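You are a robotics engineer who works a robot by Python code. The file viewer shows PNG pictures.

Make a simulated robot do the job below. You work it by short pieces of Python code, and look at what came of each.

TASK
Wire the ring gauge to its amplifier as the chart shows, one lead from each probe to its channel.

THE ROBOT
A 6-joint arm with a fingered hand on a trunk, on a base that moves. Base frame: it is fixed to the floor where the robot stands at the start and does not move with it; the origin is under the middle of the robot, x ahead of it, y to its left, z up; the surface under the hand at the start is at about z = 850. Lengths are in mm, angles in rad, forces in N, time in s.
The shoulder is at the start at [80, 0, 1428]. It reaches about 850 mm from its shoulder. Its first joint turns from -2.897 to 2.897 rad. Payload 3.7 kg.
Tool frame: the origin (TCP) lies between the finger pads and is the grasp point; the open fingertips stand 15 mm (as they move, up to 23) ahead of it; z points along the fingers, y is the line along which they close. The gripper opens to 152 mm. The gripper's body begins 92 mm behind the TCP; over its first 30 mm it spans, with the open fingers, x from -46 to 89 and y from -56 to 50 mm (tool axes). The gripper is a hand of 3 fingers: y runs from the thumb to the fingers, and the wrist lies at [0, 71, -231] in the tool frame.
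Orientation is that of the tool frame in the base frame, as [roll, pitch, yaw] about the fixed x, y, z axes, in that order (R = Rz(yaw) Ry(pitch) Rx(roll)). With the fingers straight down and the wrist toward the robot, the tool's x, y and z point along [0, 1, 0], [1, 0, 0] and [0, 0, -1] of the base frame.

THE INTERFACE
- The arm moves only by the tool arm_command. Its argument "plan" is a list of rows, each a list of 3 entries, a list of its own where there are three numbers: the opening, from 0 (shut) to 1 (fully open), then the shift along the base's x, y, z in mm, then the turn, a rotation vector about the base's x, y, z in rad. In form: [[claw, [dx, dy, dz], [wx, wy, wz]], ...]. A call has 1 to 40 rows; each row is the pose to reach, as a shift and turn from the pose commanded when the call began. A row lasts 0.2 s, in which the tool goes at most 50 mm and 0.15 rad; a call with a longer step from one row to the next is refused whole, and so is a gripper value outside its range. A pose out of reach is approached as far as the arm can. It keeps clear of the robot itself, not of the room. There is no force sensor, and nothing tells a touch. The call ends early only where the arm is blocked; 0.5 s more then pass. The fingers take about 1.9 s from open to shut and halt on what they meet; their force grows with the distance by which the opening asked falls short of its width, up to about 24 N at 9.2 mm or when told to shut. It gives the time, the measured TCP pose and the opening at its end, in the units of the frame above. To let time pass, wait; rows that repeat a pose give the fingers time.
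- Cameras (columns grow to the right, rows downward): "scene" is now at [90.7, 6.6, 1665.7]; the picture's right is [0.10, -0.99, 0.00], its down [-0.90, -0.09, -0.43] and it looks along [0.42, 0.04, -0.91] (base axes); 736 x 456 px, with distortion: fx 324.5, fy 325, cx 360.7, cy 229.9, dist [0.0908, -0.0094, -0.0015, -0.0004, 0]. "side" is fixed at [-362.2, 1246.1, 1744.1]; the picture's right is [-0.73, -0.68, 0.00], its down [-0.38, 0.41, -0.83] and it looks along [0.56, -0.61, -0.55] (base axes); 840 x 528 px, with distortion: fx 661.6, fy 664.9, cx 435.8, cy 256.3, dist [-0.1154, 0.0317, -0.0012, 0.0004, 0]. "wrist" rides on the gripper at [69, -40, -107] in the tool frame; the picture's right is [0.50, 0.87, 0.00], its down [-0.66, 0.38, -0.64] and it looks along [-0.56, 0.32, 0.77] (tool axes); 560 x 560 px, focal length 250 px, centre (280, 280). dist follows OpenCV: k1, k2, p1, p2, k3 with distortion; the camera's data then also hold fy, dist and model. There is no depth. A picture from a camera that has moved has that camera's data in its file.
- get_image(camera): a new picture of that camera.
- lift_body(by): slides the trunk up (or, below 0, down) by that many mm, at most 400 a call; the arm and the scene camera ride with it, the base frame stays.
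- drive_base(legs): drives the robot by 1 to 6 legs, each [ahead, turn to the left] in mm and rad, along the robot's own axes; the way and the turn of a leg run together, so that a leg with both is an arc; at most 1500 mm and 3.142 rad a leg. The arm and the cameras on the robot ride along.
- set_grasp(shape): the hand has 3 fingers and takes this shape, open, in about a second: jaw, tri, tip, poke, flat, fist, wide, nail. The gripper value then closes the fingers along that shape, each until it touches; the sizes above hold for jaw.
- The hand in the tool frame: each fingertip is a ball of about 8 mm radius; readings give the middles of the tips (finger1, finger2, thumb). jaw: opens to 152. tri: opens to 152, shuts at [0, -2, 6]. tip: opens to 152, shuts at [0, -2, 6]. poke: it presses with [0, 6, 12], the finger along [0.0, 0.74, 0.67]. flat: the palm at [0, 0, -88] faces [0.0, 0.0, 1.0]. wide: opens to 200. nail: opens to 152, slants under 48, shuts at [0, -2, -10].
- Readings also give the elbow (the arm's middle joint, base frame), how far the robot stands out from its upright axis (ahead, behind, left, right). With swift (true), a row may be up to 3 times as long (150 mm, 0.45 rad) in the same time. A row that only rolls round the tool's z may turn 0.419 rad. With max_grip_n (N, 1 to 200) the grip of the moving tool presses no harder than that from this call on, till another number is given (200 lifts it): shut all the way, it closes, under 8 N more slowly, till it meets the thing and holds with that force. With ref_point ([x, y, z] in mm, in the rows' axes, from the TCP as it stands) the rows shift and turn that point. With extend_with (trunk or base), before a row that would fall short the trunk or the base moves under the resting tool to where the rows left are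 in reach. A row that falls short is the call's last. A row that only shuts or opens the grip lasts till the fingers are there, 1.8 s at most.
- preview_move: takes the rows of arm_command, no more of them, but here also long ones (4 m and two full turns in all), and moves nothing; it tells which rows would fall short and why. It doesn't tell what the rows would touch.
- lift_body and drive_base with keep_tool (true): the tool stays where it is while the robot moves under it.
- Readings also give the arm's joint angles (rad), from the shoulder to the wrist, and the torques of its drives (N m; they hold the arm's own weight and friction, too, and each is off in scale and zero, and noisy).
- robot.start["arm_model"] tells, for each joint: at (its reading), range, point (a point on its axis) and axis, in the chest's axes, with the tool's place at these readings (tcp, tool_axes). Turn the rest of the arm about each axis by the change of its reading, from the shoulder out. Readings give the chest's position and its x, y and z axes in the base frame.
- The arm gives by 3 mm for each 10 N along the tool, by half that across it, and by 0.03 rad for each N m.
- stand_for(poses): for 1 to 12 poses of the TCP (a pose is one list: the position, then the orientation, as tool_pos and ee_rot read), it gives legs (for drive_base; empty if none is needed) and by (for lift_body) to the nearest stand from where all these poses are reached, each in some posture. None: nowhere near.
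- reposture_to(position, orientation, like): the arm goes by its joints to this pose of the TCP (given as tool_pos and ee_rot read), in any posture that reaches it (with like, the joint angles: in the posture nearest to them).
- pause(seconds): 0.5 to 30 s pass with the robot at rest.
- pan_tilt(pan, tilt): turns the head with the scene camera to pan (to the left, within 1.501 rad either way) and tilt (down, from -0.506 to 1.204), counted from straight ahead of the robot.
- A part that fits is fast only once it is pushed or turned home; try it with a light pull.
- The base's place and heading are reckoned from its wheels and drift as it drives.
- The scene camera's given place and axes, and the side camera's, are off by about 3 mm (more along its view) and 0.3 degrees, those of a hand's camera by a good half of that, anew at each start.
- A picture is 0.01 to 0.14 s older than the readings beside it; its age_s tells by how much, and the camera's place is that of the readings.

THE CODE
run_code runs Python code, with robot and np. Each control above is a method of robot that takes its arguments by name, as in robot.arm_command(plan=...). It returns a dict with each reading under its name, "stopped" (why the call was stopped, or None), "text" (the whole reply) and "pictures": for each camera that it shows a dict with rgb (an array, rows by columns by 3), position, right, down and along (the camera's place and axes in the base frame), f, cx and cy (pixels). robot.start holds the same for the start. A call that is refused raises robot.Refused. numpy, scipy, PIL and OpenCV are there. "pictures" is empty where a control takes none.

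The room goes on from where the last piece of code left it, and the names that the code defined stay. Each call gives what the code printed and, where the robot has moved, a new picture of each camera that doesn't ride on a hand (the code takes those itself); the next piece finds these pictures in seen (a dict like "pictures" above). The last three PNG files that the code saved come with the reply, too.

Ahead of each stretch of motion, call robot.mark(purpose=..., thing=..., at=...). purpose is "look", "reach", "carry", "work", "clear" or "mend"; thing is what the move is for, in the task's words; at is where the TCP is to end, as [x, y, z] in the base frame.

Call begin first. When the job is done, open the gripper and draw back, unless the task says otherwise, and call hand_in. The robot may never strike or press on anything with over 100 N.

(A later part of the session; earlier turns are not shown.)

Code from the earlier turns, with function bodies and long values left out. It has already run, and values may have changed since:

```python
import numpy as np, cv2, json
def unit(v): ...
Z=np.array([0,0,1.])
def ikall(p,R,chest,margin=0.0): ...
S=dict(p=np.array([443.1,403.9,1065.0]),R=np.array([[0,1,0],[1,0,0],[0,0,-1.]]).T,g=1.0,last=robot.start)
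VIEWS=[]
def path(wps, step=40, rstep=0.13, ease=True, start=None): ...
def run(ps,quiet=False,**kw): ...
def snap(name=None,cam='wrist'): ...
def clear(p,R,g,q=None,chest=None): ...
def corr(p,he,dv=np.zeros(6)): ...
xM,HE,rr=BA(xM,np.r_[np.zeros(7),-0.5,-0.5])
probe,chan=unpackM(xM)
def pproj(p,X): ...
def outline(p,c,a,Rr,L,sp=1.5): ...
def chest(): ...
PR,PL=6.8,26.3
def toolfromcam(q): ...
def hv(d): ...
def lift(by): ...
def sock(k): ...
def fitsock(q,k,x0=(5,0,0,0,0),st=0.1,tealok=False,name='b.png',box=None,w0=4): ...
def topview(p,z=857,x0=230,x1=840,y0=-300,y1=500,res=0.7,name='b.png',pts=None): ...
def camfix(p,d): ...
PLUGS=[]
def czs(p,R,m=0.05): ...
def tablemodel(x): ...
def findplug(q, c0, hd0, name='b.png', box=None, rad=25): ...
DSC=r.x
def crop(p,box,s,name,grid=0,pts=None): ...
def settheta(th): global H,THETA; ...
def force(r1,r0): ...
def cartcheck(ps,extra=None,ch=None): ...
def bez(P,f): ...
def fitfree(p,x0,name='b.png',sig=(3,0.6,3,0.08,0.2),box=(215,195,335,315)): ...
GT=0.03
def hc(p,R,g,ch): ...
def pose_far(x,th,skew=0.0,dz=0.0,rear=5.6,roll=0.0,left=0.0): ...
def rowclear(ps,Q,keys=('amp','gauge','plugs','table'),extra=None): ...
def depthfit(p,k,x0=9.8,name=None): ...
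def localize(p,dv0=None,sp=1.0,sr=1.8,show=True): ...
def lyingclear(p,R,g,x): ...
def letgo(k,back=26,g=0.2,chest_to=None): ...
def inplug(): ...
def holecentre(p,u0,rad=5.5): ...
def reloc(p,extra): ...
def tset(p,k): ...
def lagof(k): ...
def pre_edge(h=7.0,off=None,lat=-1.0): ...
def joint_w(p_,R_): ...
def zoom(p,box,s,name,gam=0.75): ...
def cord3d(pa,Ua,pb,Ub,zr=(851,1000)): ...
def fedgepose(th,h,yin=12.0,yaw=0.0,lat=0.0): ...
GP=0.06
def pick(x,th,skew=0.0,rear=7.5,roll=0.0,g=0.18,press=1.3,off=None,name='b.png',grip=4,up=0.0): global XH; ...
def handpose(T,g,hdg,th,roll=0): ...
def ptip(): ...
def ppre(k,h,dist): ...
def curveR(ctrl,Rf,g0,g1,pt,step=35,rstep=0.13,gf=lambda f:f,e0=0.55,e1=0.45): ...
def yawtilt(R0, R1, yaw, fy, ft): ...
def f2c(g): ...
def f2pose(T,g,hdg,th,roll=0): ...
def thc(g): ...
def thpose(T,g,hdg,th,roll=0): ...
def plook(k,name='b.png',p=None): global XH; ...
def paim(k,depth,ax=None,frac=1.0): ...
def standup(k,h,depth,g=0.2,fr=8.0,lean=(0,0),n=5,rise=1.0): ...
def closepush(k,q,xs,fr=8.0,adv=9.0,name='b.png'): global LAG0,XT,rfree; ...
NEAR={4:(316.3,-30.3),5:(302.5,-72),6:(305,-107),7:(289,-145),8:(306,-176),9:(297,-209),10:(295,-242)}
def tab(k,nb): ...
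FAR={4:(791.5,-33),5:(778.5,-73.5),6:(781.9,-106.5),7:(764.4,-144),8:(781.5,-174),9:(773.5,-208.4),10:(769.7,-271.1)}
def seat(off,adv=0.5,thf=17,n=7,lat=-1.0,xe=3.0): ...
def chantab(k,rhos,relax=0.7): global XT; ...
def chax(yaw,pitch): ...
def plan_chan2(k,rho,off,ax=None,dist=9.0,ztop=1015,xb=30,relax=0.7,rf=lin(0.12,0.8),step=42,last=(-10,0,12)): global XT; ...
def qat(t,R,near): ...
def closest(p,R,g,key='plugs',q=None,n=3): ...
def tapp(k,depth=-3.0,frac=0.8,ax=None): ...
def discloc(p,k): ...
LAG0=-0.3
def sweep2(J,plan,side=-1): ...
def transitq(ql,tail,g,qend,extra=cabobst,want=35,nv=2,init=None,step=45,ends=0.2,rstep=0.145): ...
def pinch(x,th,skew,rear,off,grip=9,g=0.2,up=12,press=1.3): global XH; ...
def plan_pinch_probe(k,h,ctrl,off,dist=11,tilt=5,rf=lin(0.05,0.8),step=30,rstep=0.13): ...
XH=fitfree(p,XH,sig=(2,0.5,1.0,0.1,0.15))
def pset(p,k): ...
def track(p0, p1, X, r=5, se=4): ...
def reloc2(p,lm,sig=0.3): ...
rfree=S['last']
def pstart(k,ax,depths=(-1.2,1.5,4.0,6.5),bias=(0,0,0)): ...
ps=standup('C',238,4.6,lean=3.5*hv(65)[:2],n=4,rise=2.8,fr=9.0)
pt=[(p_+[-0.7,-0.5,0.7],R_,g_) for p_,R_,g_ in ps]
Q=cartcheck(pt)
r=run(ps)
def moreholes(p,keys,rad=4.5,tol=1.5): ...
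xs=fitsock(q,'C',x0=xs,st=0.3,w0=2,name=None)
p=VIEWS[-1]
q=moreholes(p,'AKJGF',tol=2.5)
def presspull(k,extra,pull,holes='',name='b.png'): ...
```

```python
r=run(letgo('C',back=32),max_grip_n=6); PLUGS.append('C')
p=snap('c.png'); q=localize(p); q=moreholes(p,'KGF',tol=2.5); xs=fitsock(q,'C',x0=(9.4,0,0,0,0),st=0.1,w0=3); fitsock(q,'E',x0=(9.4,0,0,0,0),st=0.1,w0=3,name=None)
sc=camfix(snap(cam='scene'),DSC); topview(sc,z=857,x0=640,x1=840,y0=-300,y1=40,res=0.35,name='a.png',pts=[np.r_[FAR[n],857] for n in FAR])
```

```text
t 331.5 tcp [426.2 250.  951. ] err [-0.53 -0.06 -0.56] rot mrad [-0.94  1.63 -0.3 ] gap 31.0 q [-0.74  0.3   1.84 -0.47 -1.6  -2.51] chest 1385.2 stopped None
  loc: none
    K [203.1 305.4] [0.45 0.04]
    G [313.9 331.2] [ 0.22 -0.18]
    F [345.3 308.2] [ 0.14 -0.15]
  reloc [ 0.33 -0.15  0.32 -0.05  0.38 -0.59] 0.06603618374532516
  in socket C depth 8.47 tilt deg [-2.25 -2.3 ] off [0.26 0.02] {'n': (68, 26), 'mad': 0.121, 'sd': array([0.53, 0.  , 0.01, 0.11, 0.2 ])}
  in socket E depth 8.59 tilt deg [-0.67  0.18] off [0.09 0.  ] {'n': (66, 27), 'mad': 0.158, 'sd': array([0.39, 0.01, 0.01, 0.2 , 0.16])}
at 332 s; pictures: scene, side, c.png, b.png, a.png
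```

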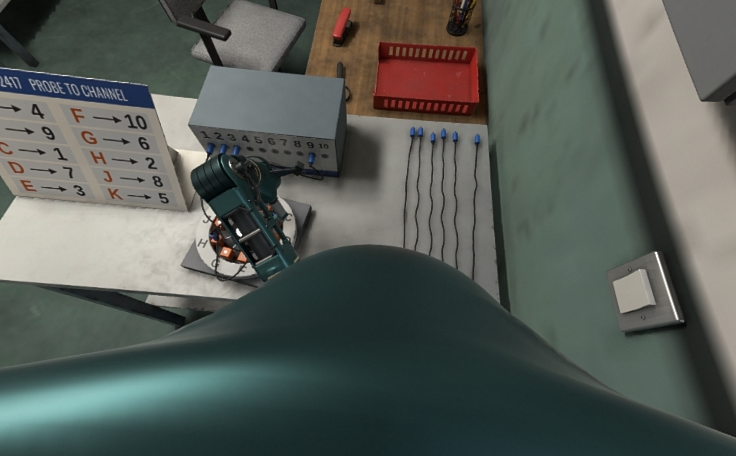

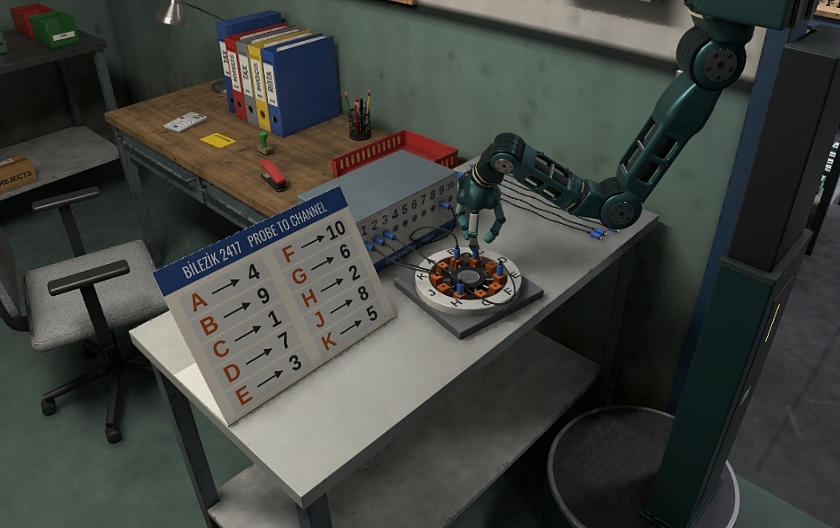

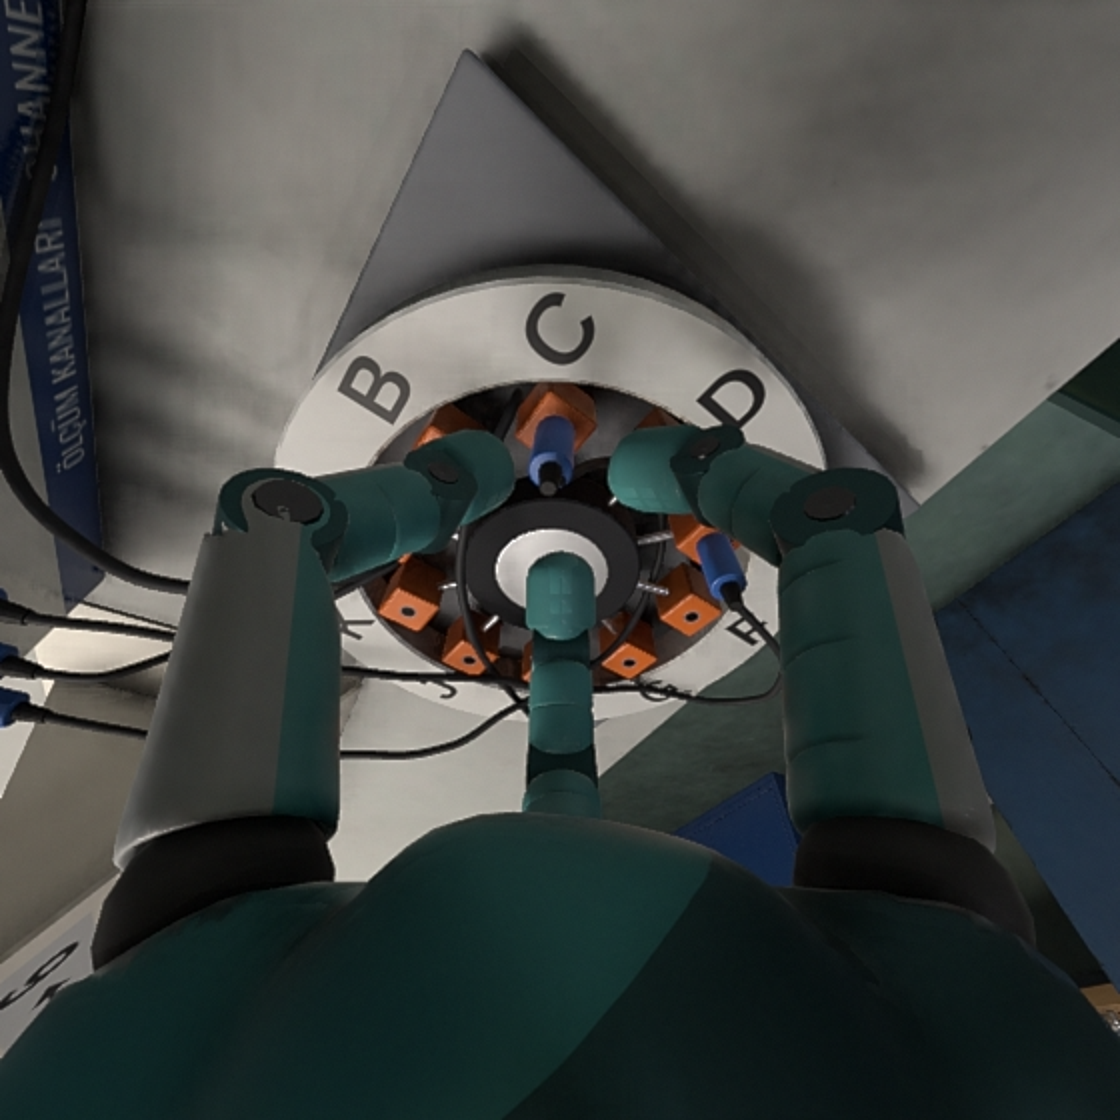

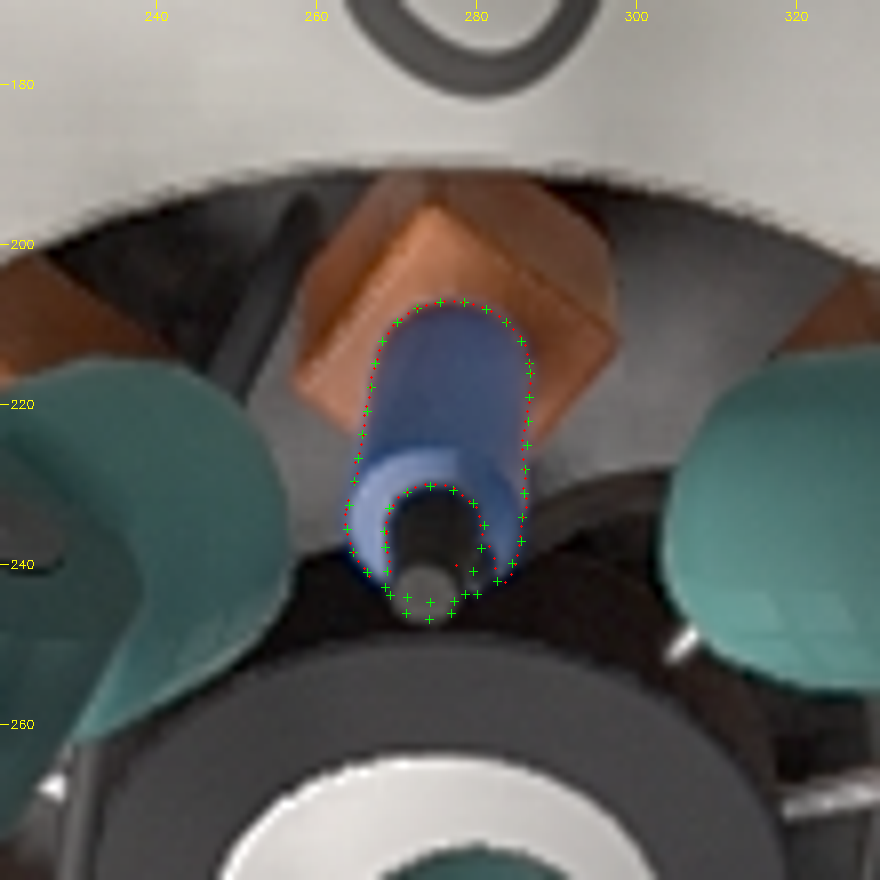

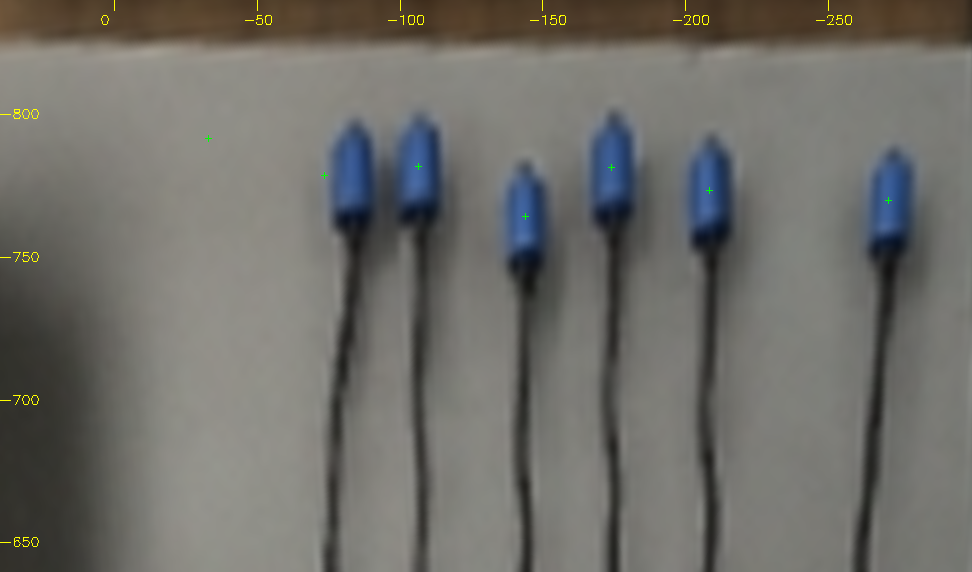

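```python
FAR[5]=(778.5,-83.7); CORNER=np.array([597.,113.])
def drag(n,pts,L=425):
    Jf=np.array(FAR[n])-[21,0]; hd=np.array([1.,0])
    P=[bez(pts,f) for f in np.linspace(0,1,150)]
    for x in P:
        tgt=x[:2]; Lh=np.sqrt(L*L-(x[2]+15-857)**2); d=tgt-Jf
        s=np.cross(d,CORNER-Jf)
        if Jf[0]>CORNER[0] and s>0 and tgt[1]>CORNER[1]: Lh-=np.linalg.norm(tgt-CORNER); d=CORNER-Jf
        if np.linalg.norm(d)>Lh: Jf=Jf+unit(d)*(np.linalg.norm(d)-Lh); hd=-unit(d)
    return np.r_[Jf+hd*21,np.arctan2(hd[1],hd[0])]
def farclear(x):
    o=[]
    for sk in (-10,0,10):
        pg,Rg=pose_far(x,36,sk,0,9); h=hc(pg,Rg,0.18,1400); c=clear(pg,Rg,0.18) if h is None else h[0]; o.append((int(min(c['amp'],c['gauge'],c['plugs'],99)),None if h is None else round(float(h[1][5]),1)))
    return o
def nearpath(n,k,xb):
    a=np.r_[NEAR[n],860.]; b=probe[k]+Z*40
    return [a,np.array([xb,a[1]+10,900]),np.array([xb,0.5*(a[1]+b[1]),960]),np.array([0.5*(xb+b[0]),b[1]-60,1000]),b+Z*40,b]
import warnings; warnings.filterwarnings('ignore')
for n in range(5,11):
    for k in 'AKJGFD':
        print(n,k,*[(xb,np.round(x*[1,1,57.3]).astype(int).tolist(),farclear(x)) for xb in (290,200) for x in [drag(n,nearpath(n,k,xb))]])
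```

```text
5 A (290, [668, -60, -60], [(17, 2.6), (33, 2.1), (51, 1.7)]) (200, [627, -77, -64], [(39, 2.5), (56, 2.2), (76, 1.8)])
5 K (290, [634, -29, -64], [(-6, 2.6), (13, 2.3), (28, 2.0)]) (200, [592, -46, -69], [(23, 2.7), (45, 2.4), (47, 2.1)])
5 J (290, [605, -5, -63], [(1, 2.6), (7, 2.3), (3, 2.0)]) (200, [564, -23, -68], [(31, 2.7), (30, 2.4), (24, 2.1)])
5 G (290, [590, -5, -54], [(8, 2.4), (4, 2.1), (4, 1.7)]) (200, [555, -27, -58], [(35, 2.4), (31, 2.1), (36, 1.8)])
5 F (290, [609, -27, -49], [(28, 2.2), (24, 1.8), (24, 1.5)]) (200, [578, -49, -53], [(53, 2.2), (48, 1.9), (49, 1.5)])
5 D (290, [678, -73, -45], [(54, 1.9), (70, 1.5), (70, 1.1)]) (200, [645, -82, -31], [(80, 1.3), (81, 1.0), (86, 0.7)])
6 A (290, [653, -68, -63], [(24, 2.6), (39, 2.2), (58, 1.8)]) (200, [609, -85, -69], [(46, 2.6), (62, 2.3), (83, 1.9)])
6 K (290, [620, -36, -66], [(2, 2.7), (23, 2.3), (35, 2.0)]) (200, [576, -52, -72], [(34, 2.7), (55, 2.4), (55, 2.1)])
6 J (290, [592, -11, -65], [(11, 2.6), (14, 2.4), (10, 2.1)]) (200, [549, -28, -70], [(39, 2.7), (37, 2.5), (34, 2.2)])
6 G (290, [577, -14, -56], [(19, 2.4), (14, 2.1), (16, 1.8)]) (200, [540, -36, -61], [(47, 2.5), (45, 2.2), (50, 1.9)])
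6 F (290, [596, -38, -51], [(40, 2.2), (36, 1.9), (35, 1.5)]) (200, [563, -60, -56], [(66, 2.2), (61, 1.9), (63, 1.6)])
6 D (290, [664, -86, -49], [(64, 1.9), (82, 1.6), (83, 1.2)]) (200, [631, -105, -46], [(96, 1.8), (99, 1.4), (99, 1.1)])
7 A (290, [627, -80, -68], [(37, 2.6), (52, 2.3), (71, 1.9)]) (200, [581, -95, -74], [(59, 2.6), (76, 2.4), (97, 2.1)])
7 K (290, [596, -46, -69], [(19, 2.7), (40, 2.4), (47, 2.1)]) (200, [550, -60, -76], [(51, 2.7), (68, 2.5), (65, 2.2)])
7 J (290, [570, -21, -68], [(28, 2.7), (26, 2.4), (22, 2.1)]) (200, [525, -36, -74], [(55, 2.7), (52, 2.5), (51, 2.3)])
7 G (290, [556, -28, -59], [(36, 2.4), (32, 2.2), (36, 1.8)]) (200, [516, -48, -65], [(66, 2.5), (66, 2.3), (72, 2.0)])
7 F (290, [574, -54, -55], [(58, 2.2), (54, 1.9), (54, 1.6)]) (200, [538, -76, -60], [(86, 2.3), (82, 2.0), (85, 1.7)])
7 D (290, [639, -107, -53], [(81, 2.0), (99, 1.7), (99, 1.3)]) (200, [603, -128, -57], [(99, 2.0), (99, 1.7), (99, 1.3)])
8 A (290, [610, -86, -70], [(44, 2.6), (60, 2.3), (80, 2.0)]) (200, [564, -100, -76], [(68, 2.7), (86, 2.4), (99, 2.1)])
8 K (290, [581, -51, -72], [(29, 2.7), (50, 2.4), (53, 2.1)]) (200, [534, -63, -78], [(61, 2.8), (76, 2.5), (73, 2.3)])
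8 J (290, [556, -26, -70], [(36, 2.7), (35, 2.5), (30, 2.2)]) (200, [510, -40, -76], [(66, 2.8), (61, 2.6), (62, 2.3)])
8 G (290, [542, -36, -61], [(46, 2.5), (44, 2.2), (48, 1.9)]) (200, [501, -55, -67], [(79, 2.5), (79, 2.3), (85, 2.0)])
8 F (290, [560, -63, -57], [(70, 2.3), (65, 2.0), (66, 1.6)]) (200, [522, -84, -63], [(99, 2.4), (96, 2.1), (99, 1.7)])
8 D (290, [622, -119, -56], [(92, 2.1), (99, 1.7), (99, 1.4)]) (200, [584, -140, -61], [(99, 2.1), (99, 1.8), (99, 1.4)])
9 A (290, [590, -93, -73], [(54, 2.6), (71, 2.4), (91, 2.0)]) (200, [542, -105, -79], [(80, 2.7), (98, 2.5), (99, 2.2)])
9 K (290, [563, -57, -74], [(41, 2.7), (63, 2.5), (61, 2.2)]) (200, [515, -67, -81], [(74, 2.8), (87, 2.6), (83, 2.4)])
9 J (290, [538, -32, -72], [(47, 2.7), (44, 2.5), (41, 2.2)]) (200, [492, -44, -79], [(79, 2.8), (74, 2.6), (75, 2.4)])
9 G (290, [525, -45, -64], [(60, 2.5), (59, 2.3), (64, 2.0)]) (200, [483, -62, -70], [(95, 2.6), (95, 2.4), (99, 2.1)])
9 F (290, [542, -75, -60], [(84, 2.3), (80, 2.0), (82, 1.7)]) (200, [502, -94, -66], [(99, 2.4), (99, 2.1), (99, 1.8)])
9 D (290, [601, -132, -60], [(99, 2.1), (99, 1.8), (99, 1.4)]) (200, [561, -152, -65], [(99, 2.2), (99, 1.9), (99, 1.5)])
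10 A (290, [557, -102, -78], [(72, 2.7), (89, 2.4), (99, 2.1)]) (200, [510, -109, -84], [(97, 2.7), (99, 2.5), (99, 2.3)])
10 K (290, [533, -64, -78], [(62, 2.8), (78, 2.5), (74, 2.3)]) (200, [486, -71, -85], [(93, 2.8), (99, 2.7), (99, 2.4)])
10 J (290, [511, -40, -76], [(65, 2.8), (61, 2.6), (61, 2.3)]) (200, [465, -49, -82], [(97, 2.9), (94, 2.7), (96, 2.5)])
10 G (290, [497, -57, -68], [(83, 2.6), (83, 2.3), (88, 2.0)]) (200, [455, -72, -74], [(99, 2.6), (99, 2.4), (99, 2.2)])
10 F (290, [513, -90, -65], [(99, 2.4), (99, 2.1), (99, 1.8)]) (200, [472, -106, -70], [(99, 2.5), (99, 2.2), (99, 1.9)])
10 D (290, [566, -150, -65], [(99, 2.2), (99, 1.9), (99, 1.5)]) (200, [525, -166, -70], [(99, 2.3), (99, 2.0), (99, 1.6)])
at 332 s; pictures: none, as the robot has not moved
```

```python
xn=np.r_[NEAR[5],np.pi]
for th,sk in ((39,11),(39,8),(36,11)):
    pg,Rg=pose_far(xn,th,sk,0,11.5); print(th,sk,czs(pg,Rg,0.02),np.round(ikall(pg,Rg,np.array([0,0,1425])),2))
x=drag(5,nearpath(5,'A',290)); print(czs(*pose_far(x,36,0,0,9),0.03),czs(*pose_far(x,36,8,0,9),0.03))
```

```text
39 11 (1380, 1470) [[-0.05  0.21  1.27 -0.68 -1.82 -2.57]]
39 8 (1380, 1470) [[-0.03  0.23  1.25 -0.67 -1.84 -2.54]]
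36 11 (1380, 1470) [[-0.05  0.25  1.19 -0.68 -1.83 -2.57]]
(1000, 1430) (1000, 1450)
at 332 s; pictures: none, as the robot has not moved
```

```python
settheta(39); pp,Rp=pose_far(xn,39,11,20,11.5,0,-1.0)
robot.mark(purpose='reach',thing='near plug of the lead for A-4',at=pose_far(xn,39,11,0,11.5)[0].tolist())
lift(30)
S['p']=np.array(S['last']['tool_pos'])
ps,Q=transitq([],[(pp,Rp)],0.16,[-0.05,0.21,1.27,-0.68,-1.82,-2.57],nv=1,want=30)
r=run(ps); p=snap('c.png'); q=corr(p,HE); tp,tR=toolfromcam(q); print(tp-S['p'])
xn=findplug(q,xn,xn[2],rad=8); x6=findplug(q,np.array(NEAR[6]),np.pi,rad=8,name=None)
```

```text
lift 332.6 [426.5, 249.9, 980.5] err [-0.23 -0.16 -1.06] [-0.3, 0.0, 1413.9] None
rows 11 min clearance {'table': (18, 10), 'gauge': (79, 0), 'plugs': (46, 0), 'cab': (15, 0)}
  path (426, 228, 990) (421, 145, 1001) (410, 66, 977) (382, 2, 944) (339, -45, 910) (301, -71, 890)
  q range [-0.7   0.2   1.42 -0.7  -1.92 -2.65] [-0.05  0.29  2.02 -0.47 -1.66 -2.55]
   every row is in reach
t 335.2 tcp [301.5 -72.4 888.5] err [-0.4  -0.98 -1.83] rot mrad [ 4.09 -1.69  0.28] gap 25.0 q [-0.05  0.2   1.42 -0.7  -1.92 -2.66] chest 1413.9 stopped None
[-0.25  0.04 -0.81]
  plug [310.5 -82. ] hd 165.7 (0, 0) nan | free fit [310.5 -82.  857. ] [165.68   0.  ] sd z 5.0
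  plug [ 305.77 -107.86] hd 180.0 (91, 33) 0.145 | free fit [ 304.75 -107.6   855.21] [179.99   0.66] sd z 0.5
at 335 s; pictures: scene, side, c.png, b.png
```

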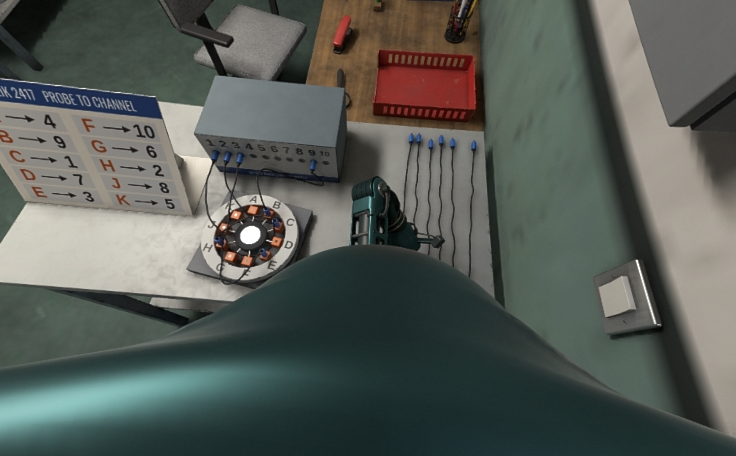

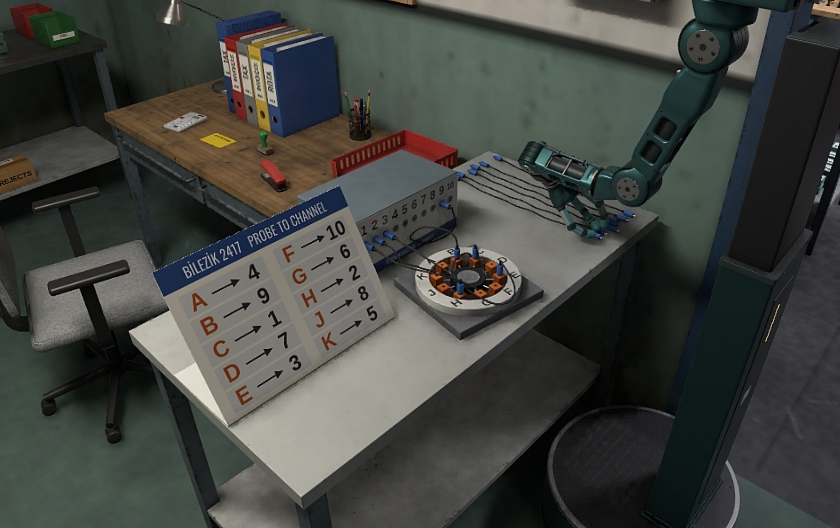

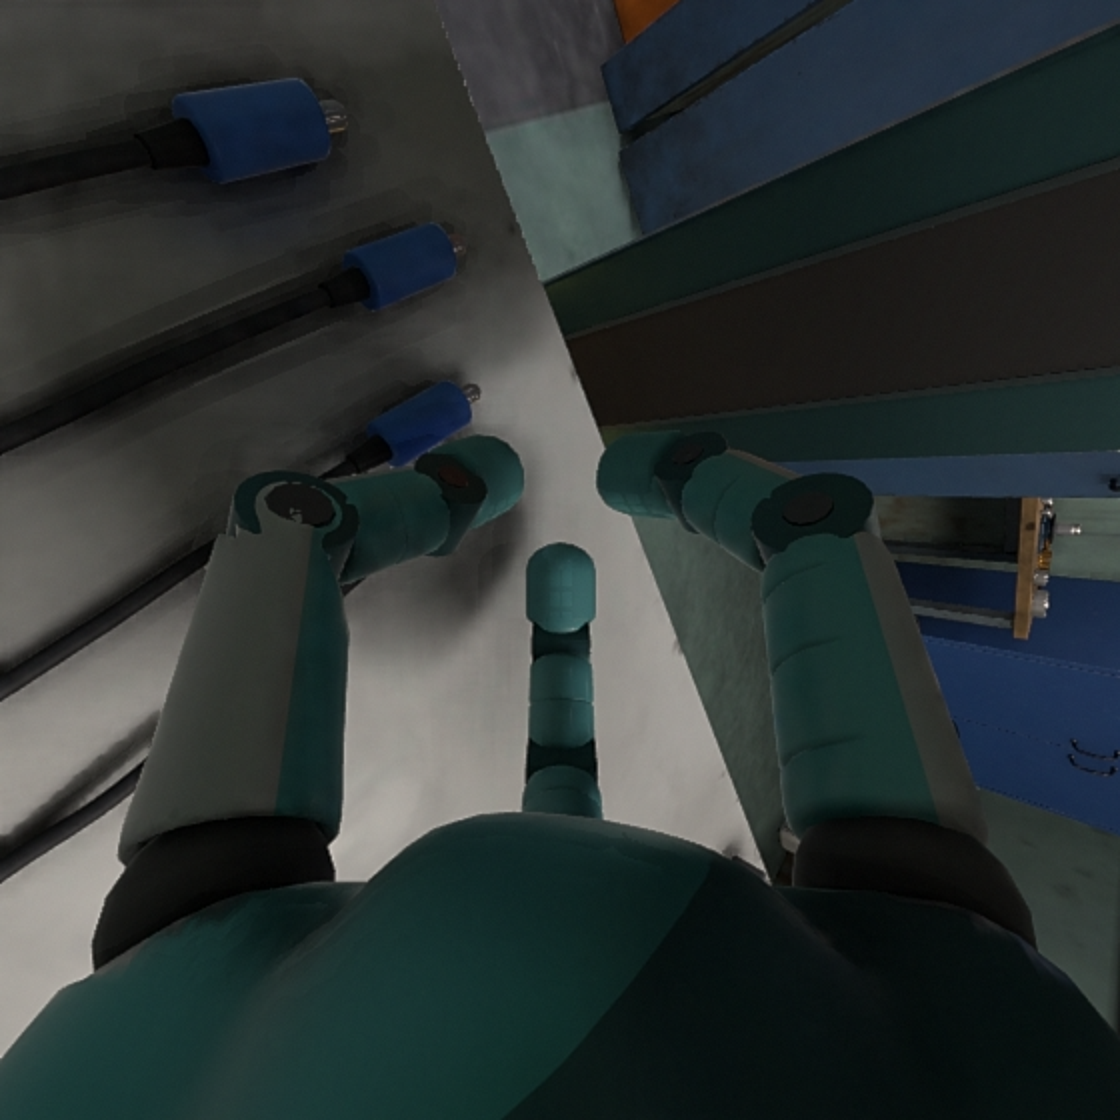

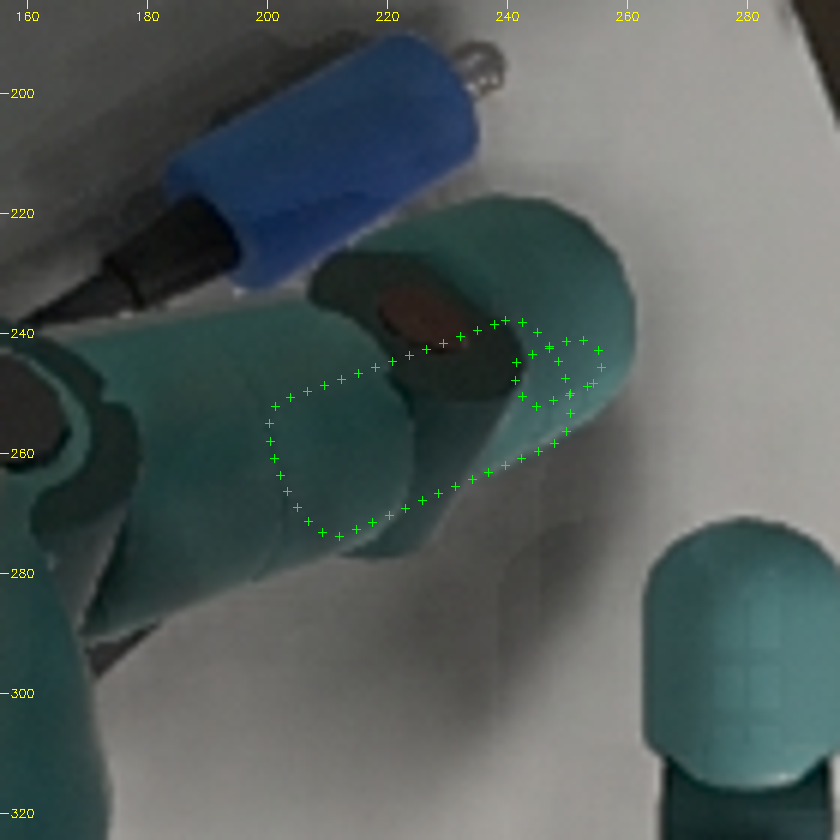

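```python
cands=[v for v in VIEWS if 311<v['r']['clock']<318]
print([v['r']['clock'] for v in cands])
for v in cands:
    qq=corr(v,HE); a=findplug(qq,np.array([302.5,-76]),np.pi,rad=10,name='a.png'); b=findplug(qq,x6[:2],np.pi,rad=6,name=None); print('   rel',a[:2]-b[:2]+x6[:2],np.degrees(a[2]))
c,a_=tablemodel(np.r_[a[:2]-b[:2]+x6[:2],a[2]]); crop(q,(150,170,320,320),5,'b.png',20,outline(q,c,a_,PR,PL,3)[0])
```

```text
[312.3, 314.2, 317.1]
  plug [303.38 -86.95] hd 180.3 (75, 19) 0.22 | free fit [300.51 -90.69 853.61] [177.89   2.2 ] sd z 0.9
  plug [299.37 -91.93] hd 131.8 (56, 0) 0.592 | free fit [302.68 -88.33 859.67] [104.85  23.23] sd z 2.4
   rel [ 309.79 -102.88] 180.28330168059645
  plug [304.47 -84.33] hd 179.9 (54, 12) 0.312 | free fit [296.26 -91.06 852.06] [178.07   1.78] sd z 1.2
  plug [ 306.72 -107.51] hd 180.1 (59, 17) 0.185 | free fit [ 302.47 -111.66  854.44] [179.33   0.59] sd z 1.0
   rel [303.52 -84.68] 179.8721676383492
  plug [304.38 -84.74] hd 180.6 (67, 15) 0.305 | free fit [297.92 -89.41 852.85] [178.18   2.1 ] sd z 0.8
  plug [303.56 -99.9 ] hd 125.7 (42, 0) 0.596 | free fit [308.24 -95.79 860.89] [82.93 15.72] sd z 2.1
   rel [306.59 -92.7 ] 180.55461223537765
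at 335 s; pictures: a.png, b.png
```

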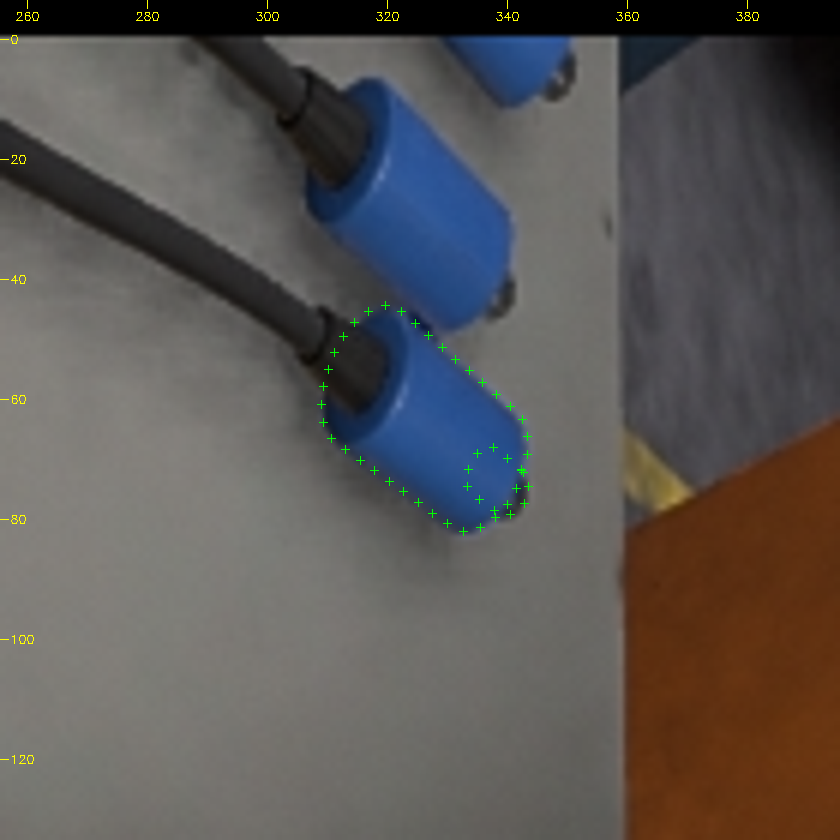

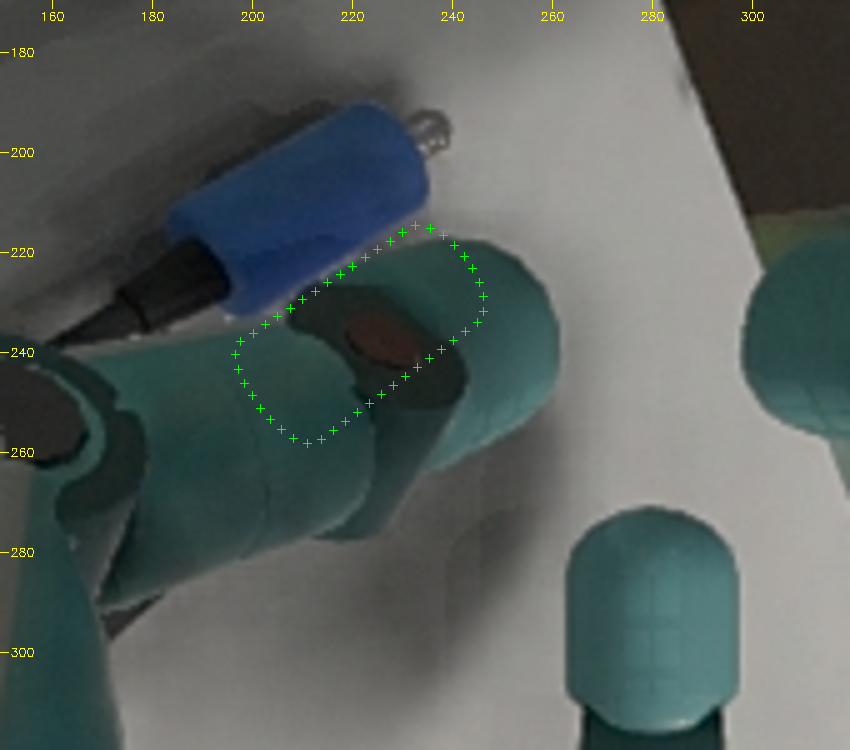

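```python
x5=np.array([303.6,-84.6,np.pi])
def thsweep(plan,others=()):
    out=[]
    for T,g,hd,th,roll in plan:
        p_,R_,g_=thpose(T,g,hd,th,roll); out.append((p_,R_,g_))
        print(T,{k:round(float(v),1) for k,v in clear(p_,R_,g).items() if v<25},'neighbour',[round(float(lyingclear(p_,R_,g,o)),1) for o in others],np.round(ikall(p_,R_,chest()),2)[:1,3:])
    return out
sw=thsweep([((306,-96,880),0.18,195,44,0),((306,-95.5,871),0.18,195,44,0),((306.5,-91,866),0.18,195,44,0),((307,-86,862.7),0.18,193,42,0),((307,-80,862.5),0.18,189,39,0),((306.5,-76,862.5),0.18,186,36,0)],(x6,x5))
```

```text
(306, -96, 880) {'table': 19.2} neighbour [8.6, 8.4] [[-0.7  -1.88 -2.71]]
(306, -95.5, 871) {'table': 10.2} neighbour [1.4, 0.4] [[-0.69 -1.85 -2.68]]
(306.5, -91, 866) {'table': 5.2} neighbour [0.8, -6.3] [[-0.69 -1.85 -2.66]]
(307, -86, 862.7) {'table': 1.9} neighbour [2.2, -11.4] [[-0.68 -1.87 -2.62]]
(307, -80, 862.5) {'table': 1.7} neighbour [5.7, -10.1] [[-0.67 -1.91 -2.57]]
(306.5, -76, 862.5) {'table': 1.7} neighbour [7.8, -8.5] [[-0.66 -1.93 -2.53]]
at 335 s; pictures: none, as the robot has not moved
```

```python
off=np.array([-0.3,-0.4,-1.0])
r=run([(p_-off,R_,g_) for p_,R_,g_ in sw])
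p=snap('c.png'); q=corr(p,HE); tp,tR=toolfromcam(q); print(tp-S['p'])
xn=findplug(q,np.array([304,-59.]),np.pi,rad=10); x6=findplug(q,x6[:2],np.pi,rad=8,name=None)
```

```text
t 336.7 tcp [302.3 -57.1 878. ] err [ 0.73 -2.01  1.78] rot mrad [ 0.18 -4.93  3.04] gap 27.0 q [-0.06  0.26  1.26 -0.67 -1.94 -2.54] chest 1412.2 stopped None
[-0.37 -1.14  2.33]
  plug [304.43 -66.77] hd 168.9 (47, 0) 0.131 | free fit [306.6  -68.85 861.31] [165.27  -9.54] sd z 3.3
  plug [ 305.11 -108.31] hd 179.9 (123, 38) 0.288 | free fit [ 306.07 -108.4   858.48] [179.92  -2.7 ] sd z 0.4
at 337 s; pictures: scene, side, c.png, b.png
```

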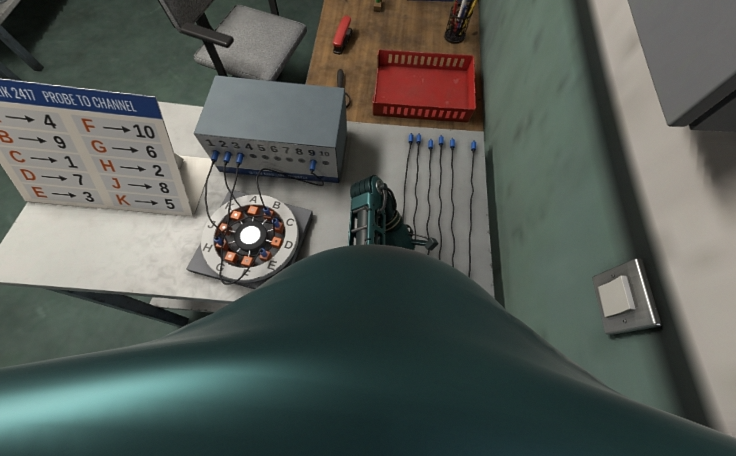

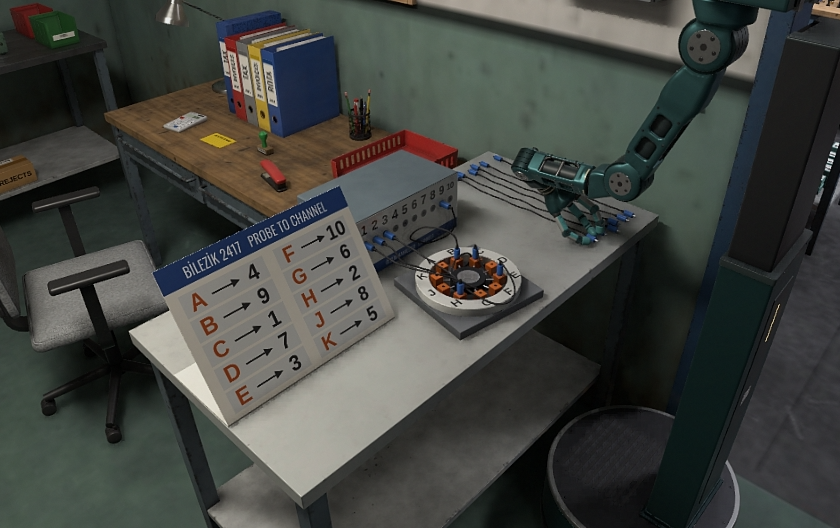

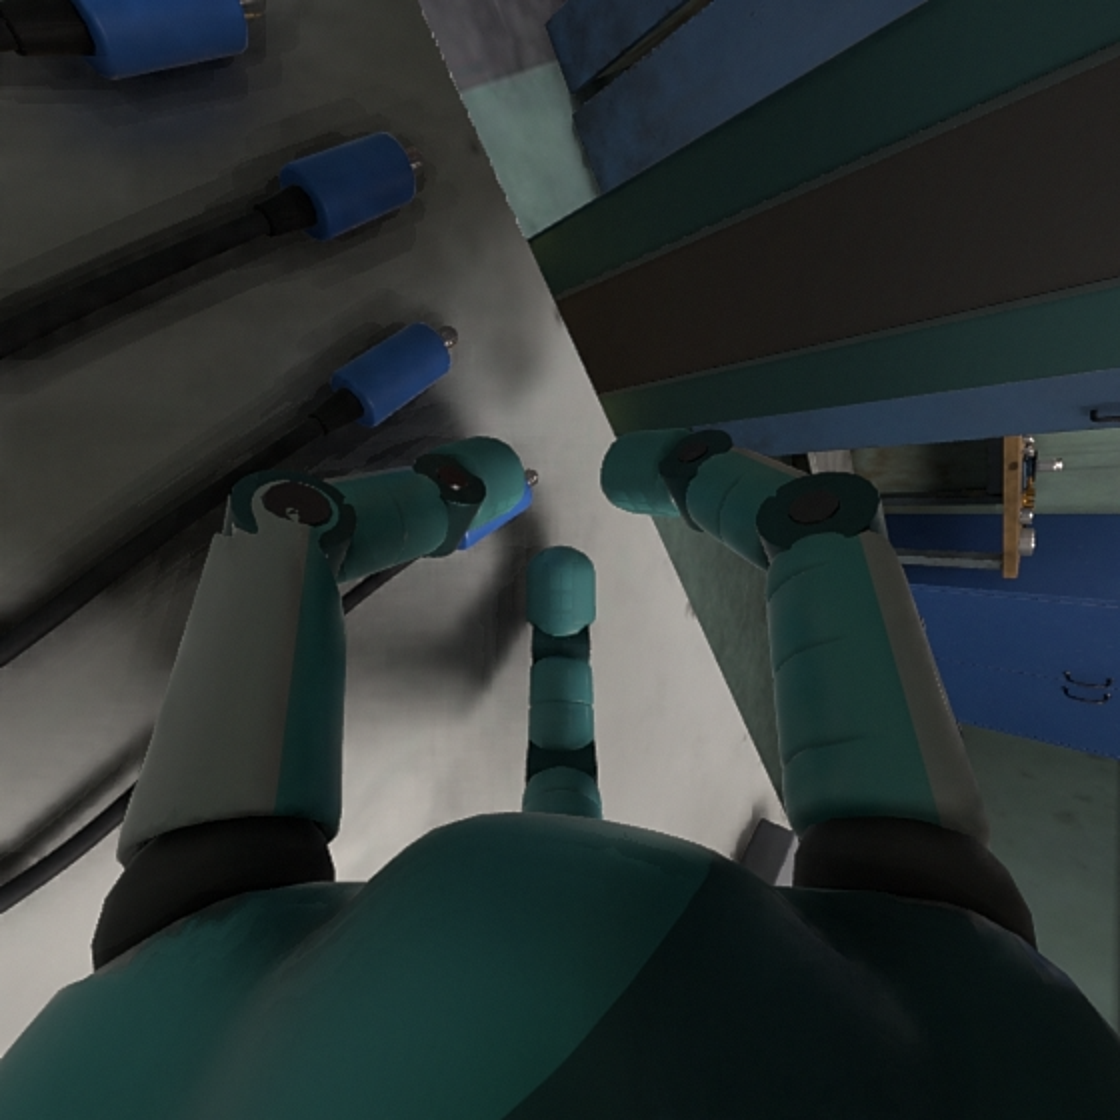

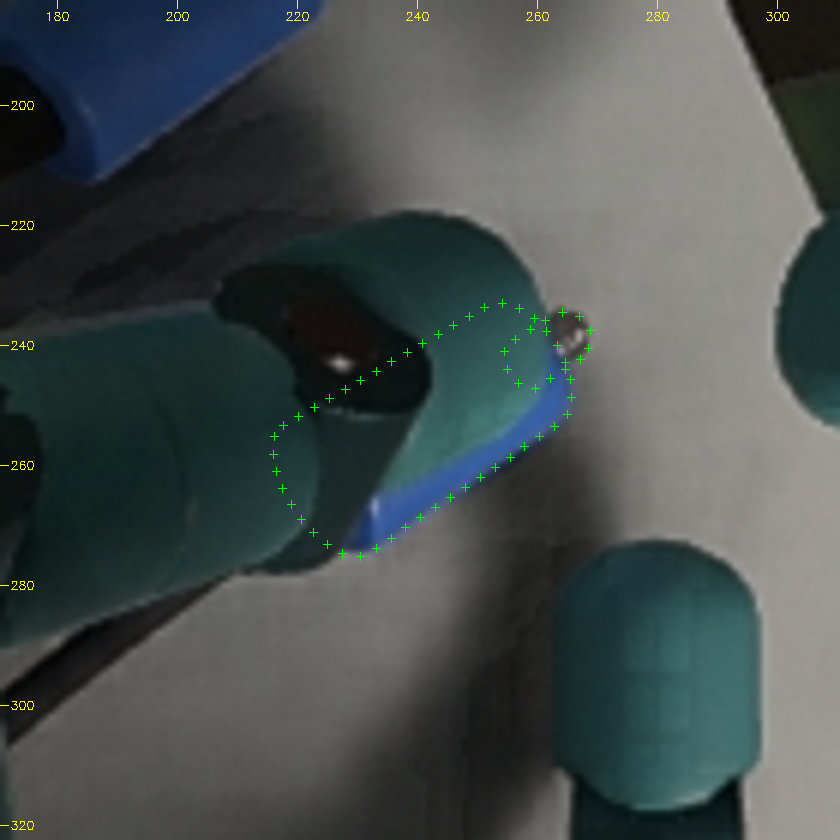

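```python
xn[2]=np.radians(169.5)
for th,sk in ((37,10),(37,13),(39,13),(39,10)):
    pg,Rg=pose_far(xn,th,sk,0,11.5); print(th,sk,czs(pg,Rg,0.015),czs(pg+Z*12,Rg,0.015),np.round(ikall(pg,Rg,chest()),2),round(lyingclear(pg,Rg,0.17,x6),1),round(lyingclear(pg,Rg,0.17,xn),1))
print(S['last']['fingertips'])
```

```text
37 10 (1400, 1470) (1410, 1470) [[ 0.02  0.29  1.2  -0.64 -1.93 -2.48]] -3.9 2.5
37 13 (1390, 1470) (1410, 1470) [[-0.    0.28  1.22 -0.65 -1.91 -2.51]] -2.6 2.2
39 13 (1390, 1470) (1400, 1470) [[-0.    0.25  1.27 -0.65 -1.91 -2.51]] -2.5 2.2
39 10 (1400, 1470) (1410, 1470) [[ 0.02  0.26  1.26 -0.64 -1.93 -2.48]] -3.7 2.5
[[19.4, 10.7, 6.2], [-19.2, 11.4, 7.0], [0.3, -20.0, 4.7]]
at 337 s; pictures: none, as the robot has not moved
```

```python
def pinch(x,th,skew,rear,off,grip=9,g=0.2,up=12,press=1.3,pre=None):
    global XH
    settheta(th); pg,Rg=pose_far(x,th,skew,0,rear); pc=pg-off; pl_=pc-Z*press
    robot.mark(purpose='reach',thing='plug of the lead',at=pg.tolist())
    ps=(pre(pc,Rg) if pre else path([(pc+Z*1.0,Rg,g)],step=10,rstep=0.11,ease=False))+[(pl_,Rg,0.13),(pl_,Rg,GP),(pl_,Rg,GP),(pl_+Z*3,Rg,GP),(pl_+Z*7,Rg,GP),(pl_+Z*up,Rg,GP)]
    r=run(ps,max_grip_n=grip); print(r['fingertips'])
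    p=snap('c.png'); XH=fitfree(p,np.array([PL/2-rear+1.5,0,-2.7,-np.radians(skew)*0.4,0]),sig=(3,0.4,1.0,0.1,0.08)); print('  along, up',np.round(inplug(),1))
pinch(xn,38,11,11.5,np.array([0.0,-0.6,-0.8]),pre=lambda pc,Rg:[(S['p']+[0,0,6],S['R'],0.18),(pc+Z*7,Rg,0.18),(pc+Z*0.5,Rg,0.18)])
```

```text
t 339.3 tcp [303.7 -68.3 882.3] err [-0.45 -1.81  0.44] rot mrad [-1.53 -0.2   3.73] gap 17.4 q [ 0.01  0.26  1.28 -0.66 -1.96 -2.52] chest 1412.1 stopped None
[[4.9, 3.2, 1.1], [-11.8, 6.9, 4.3], [0.1, -14.3, 5.6]]
  plug [ 2.59  0.05 -4.32] [-5.08 -0.59] (33, 20) 0.208 | at tip plane: t -14.9 s 0.6 from rear 7.2 tilt to z 37.7
  along, up [2.6 4.3]
at 340 s; pictures: scene, side, c.png, b.png
```

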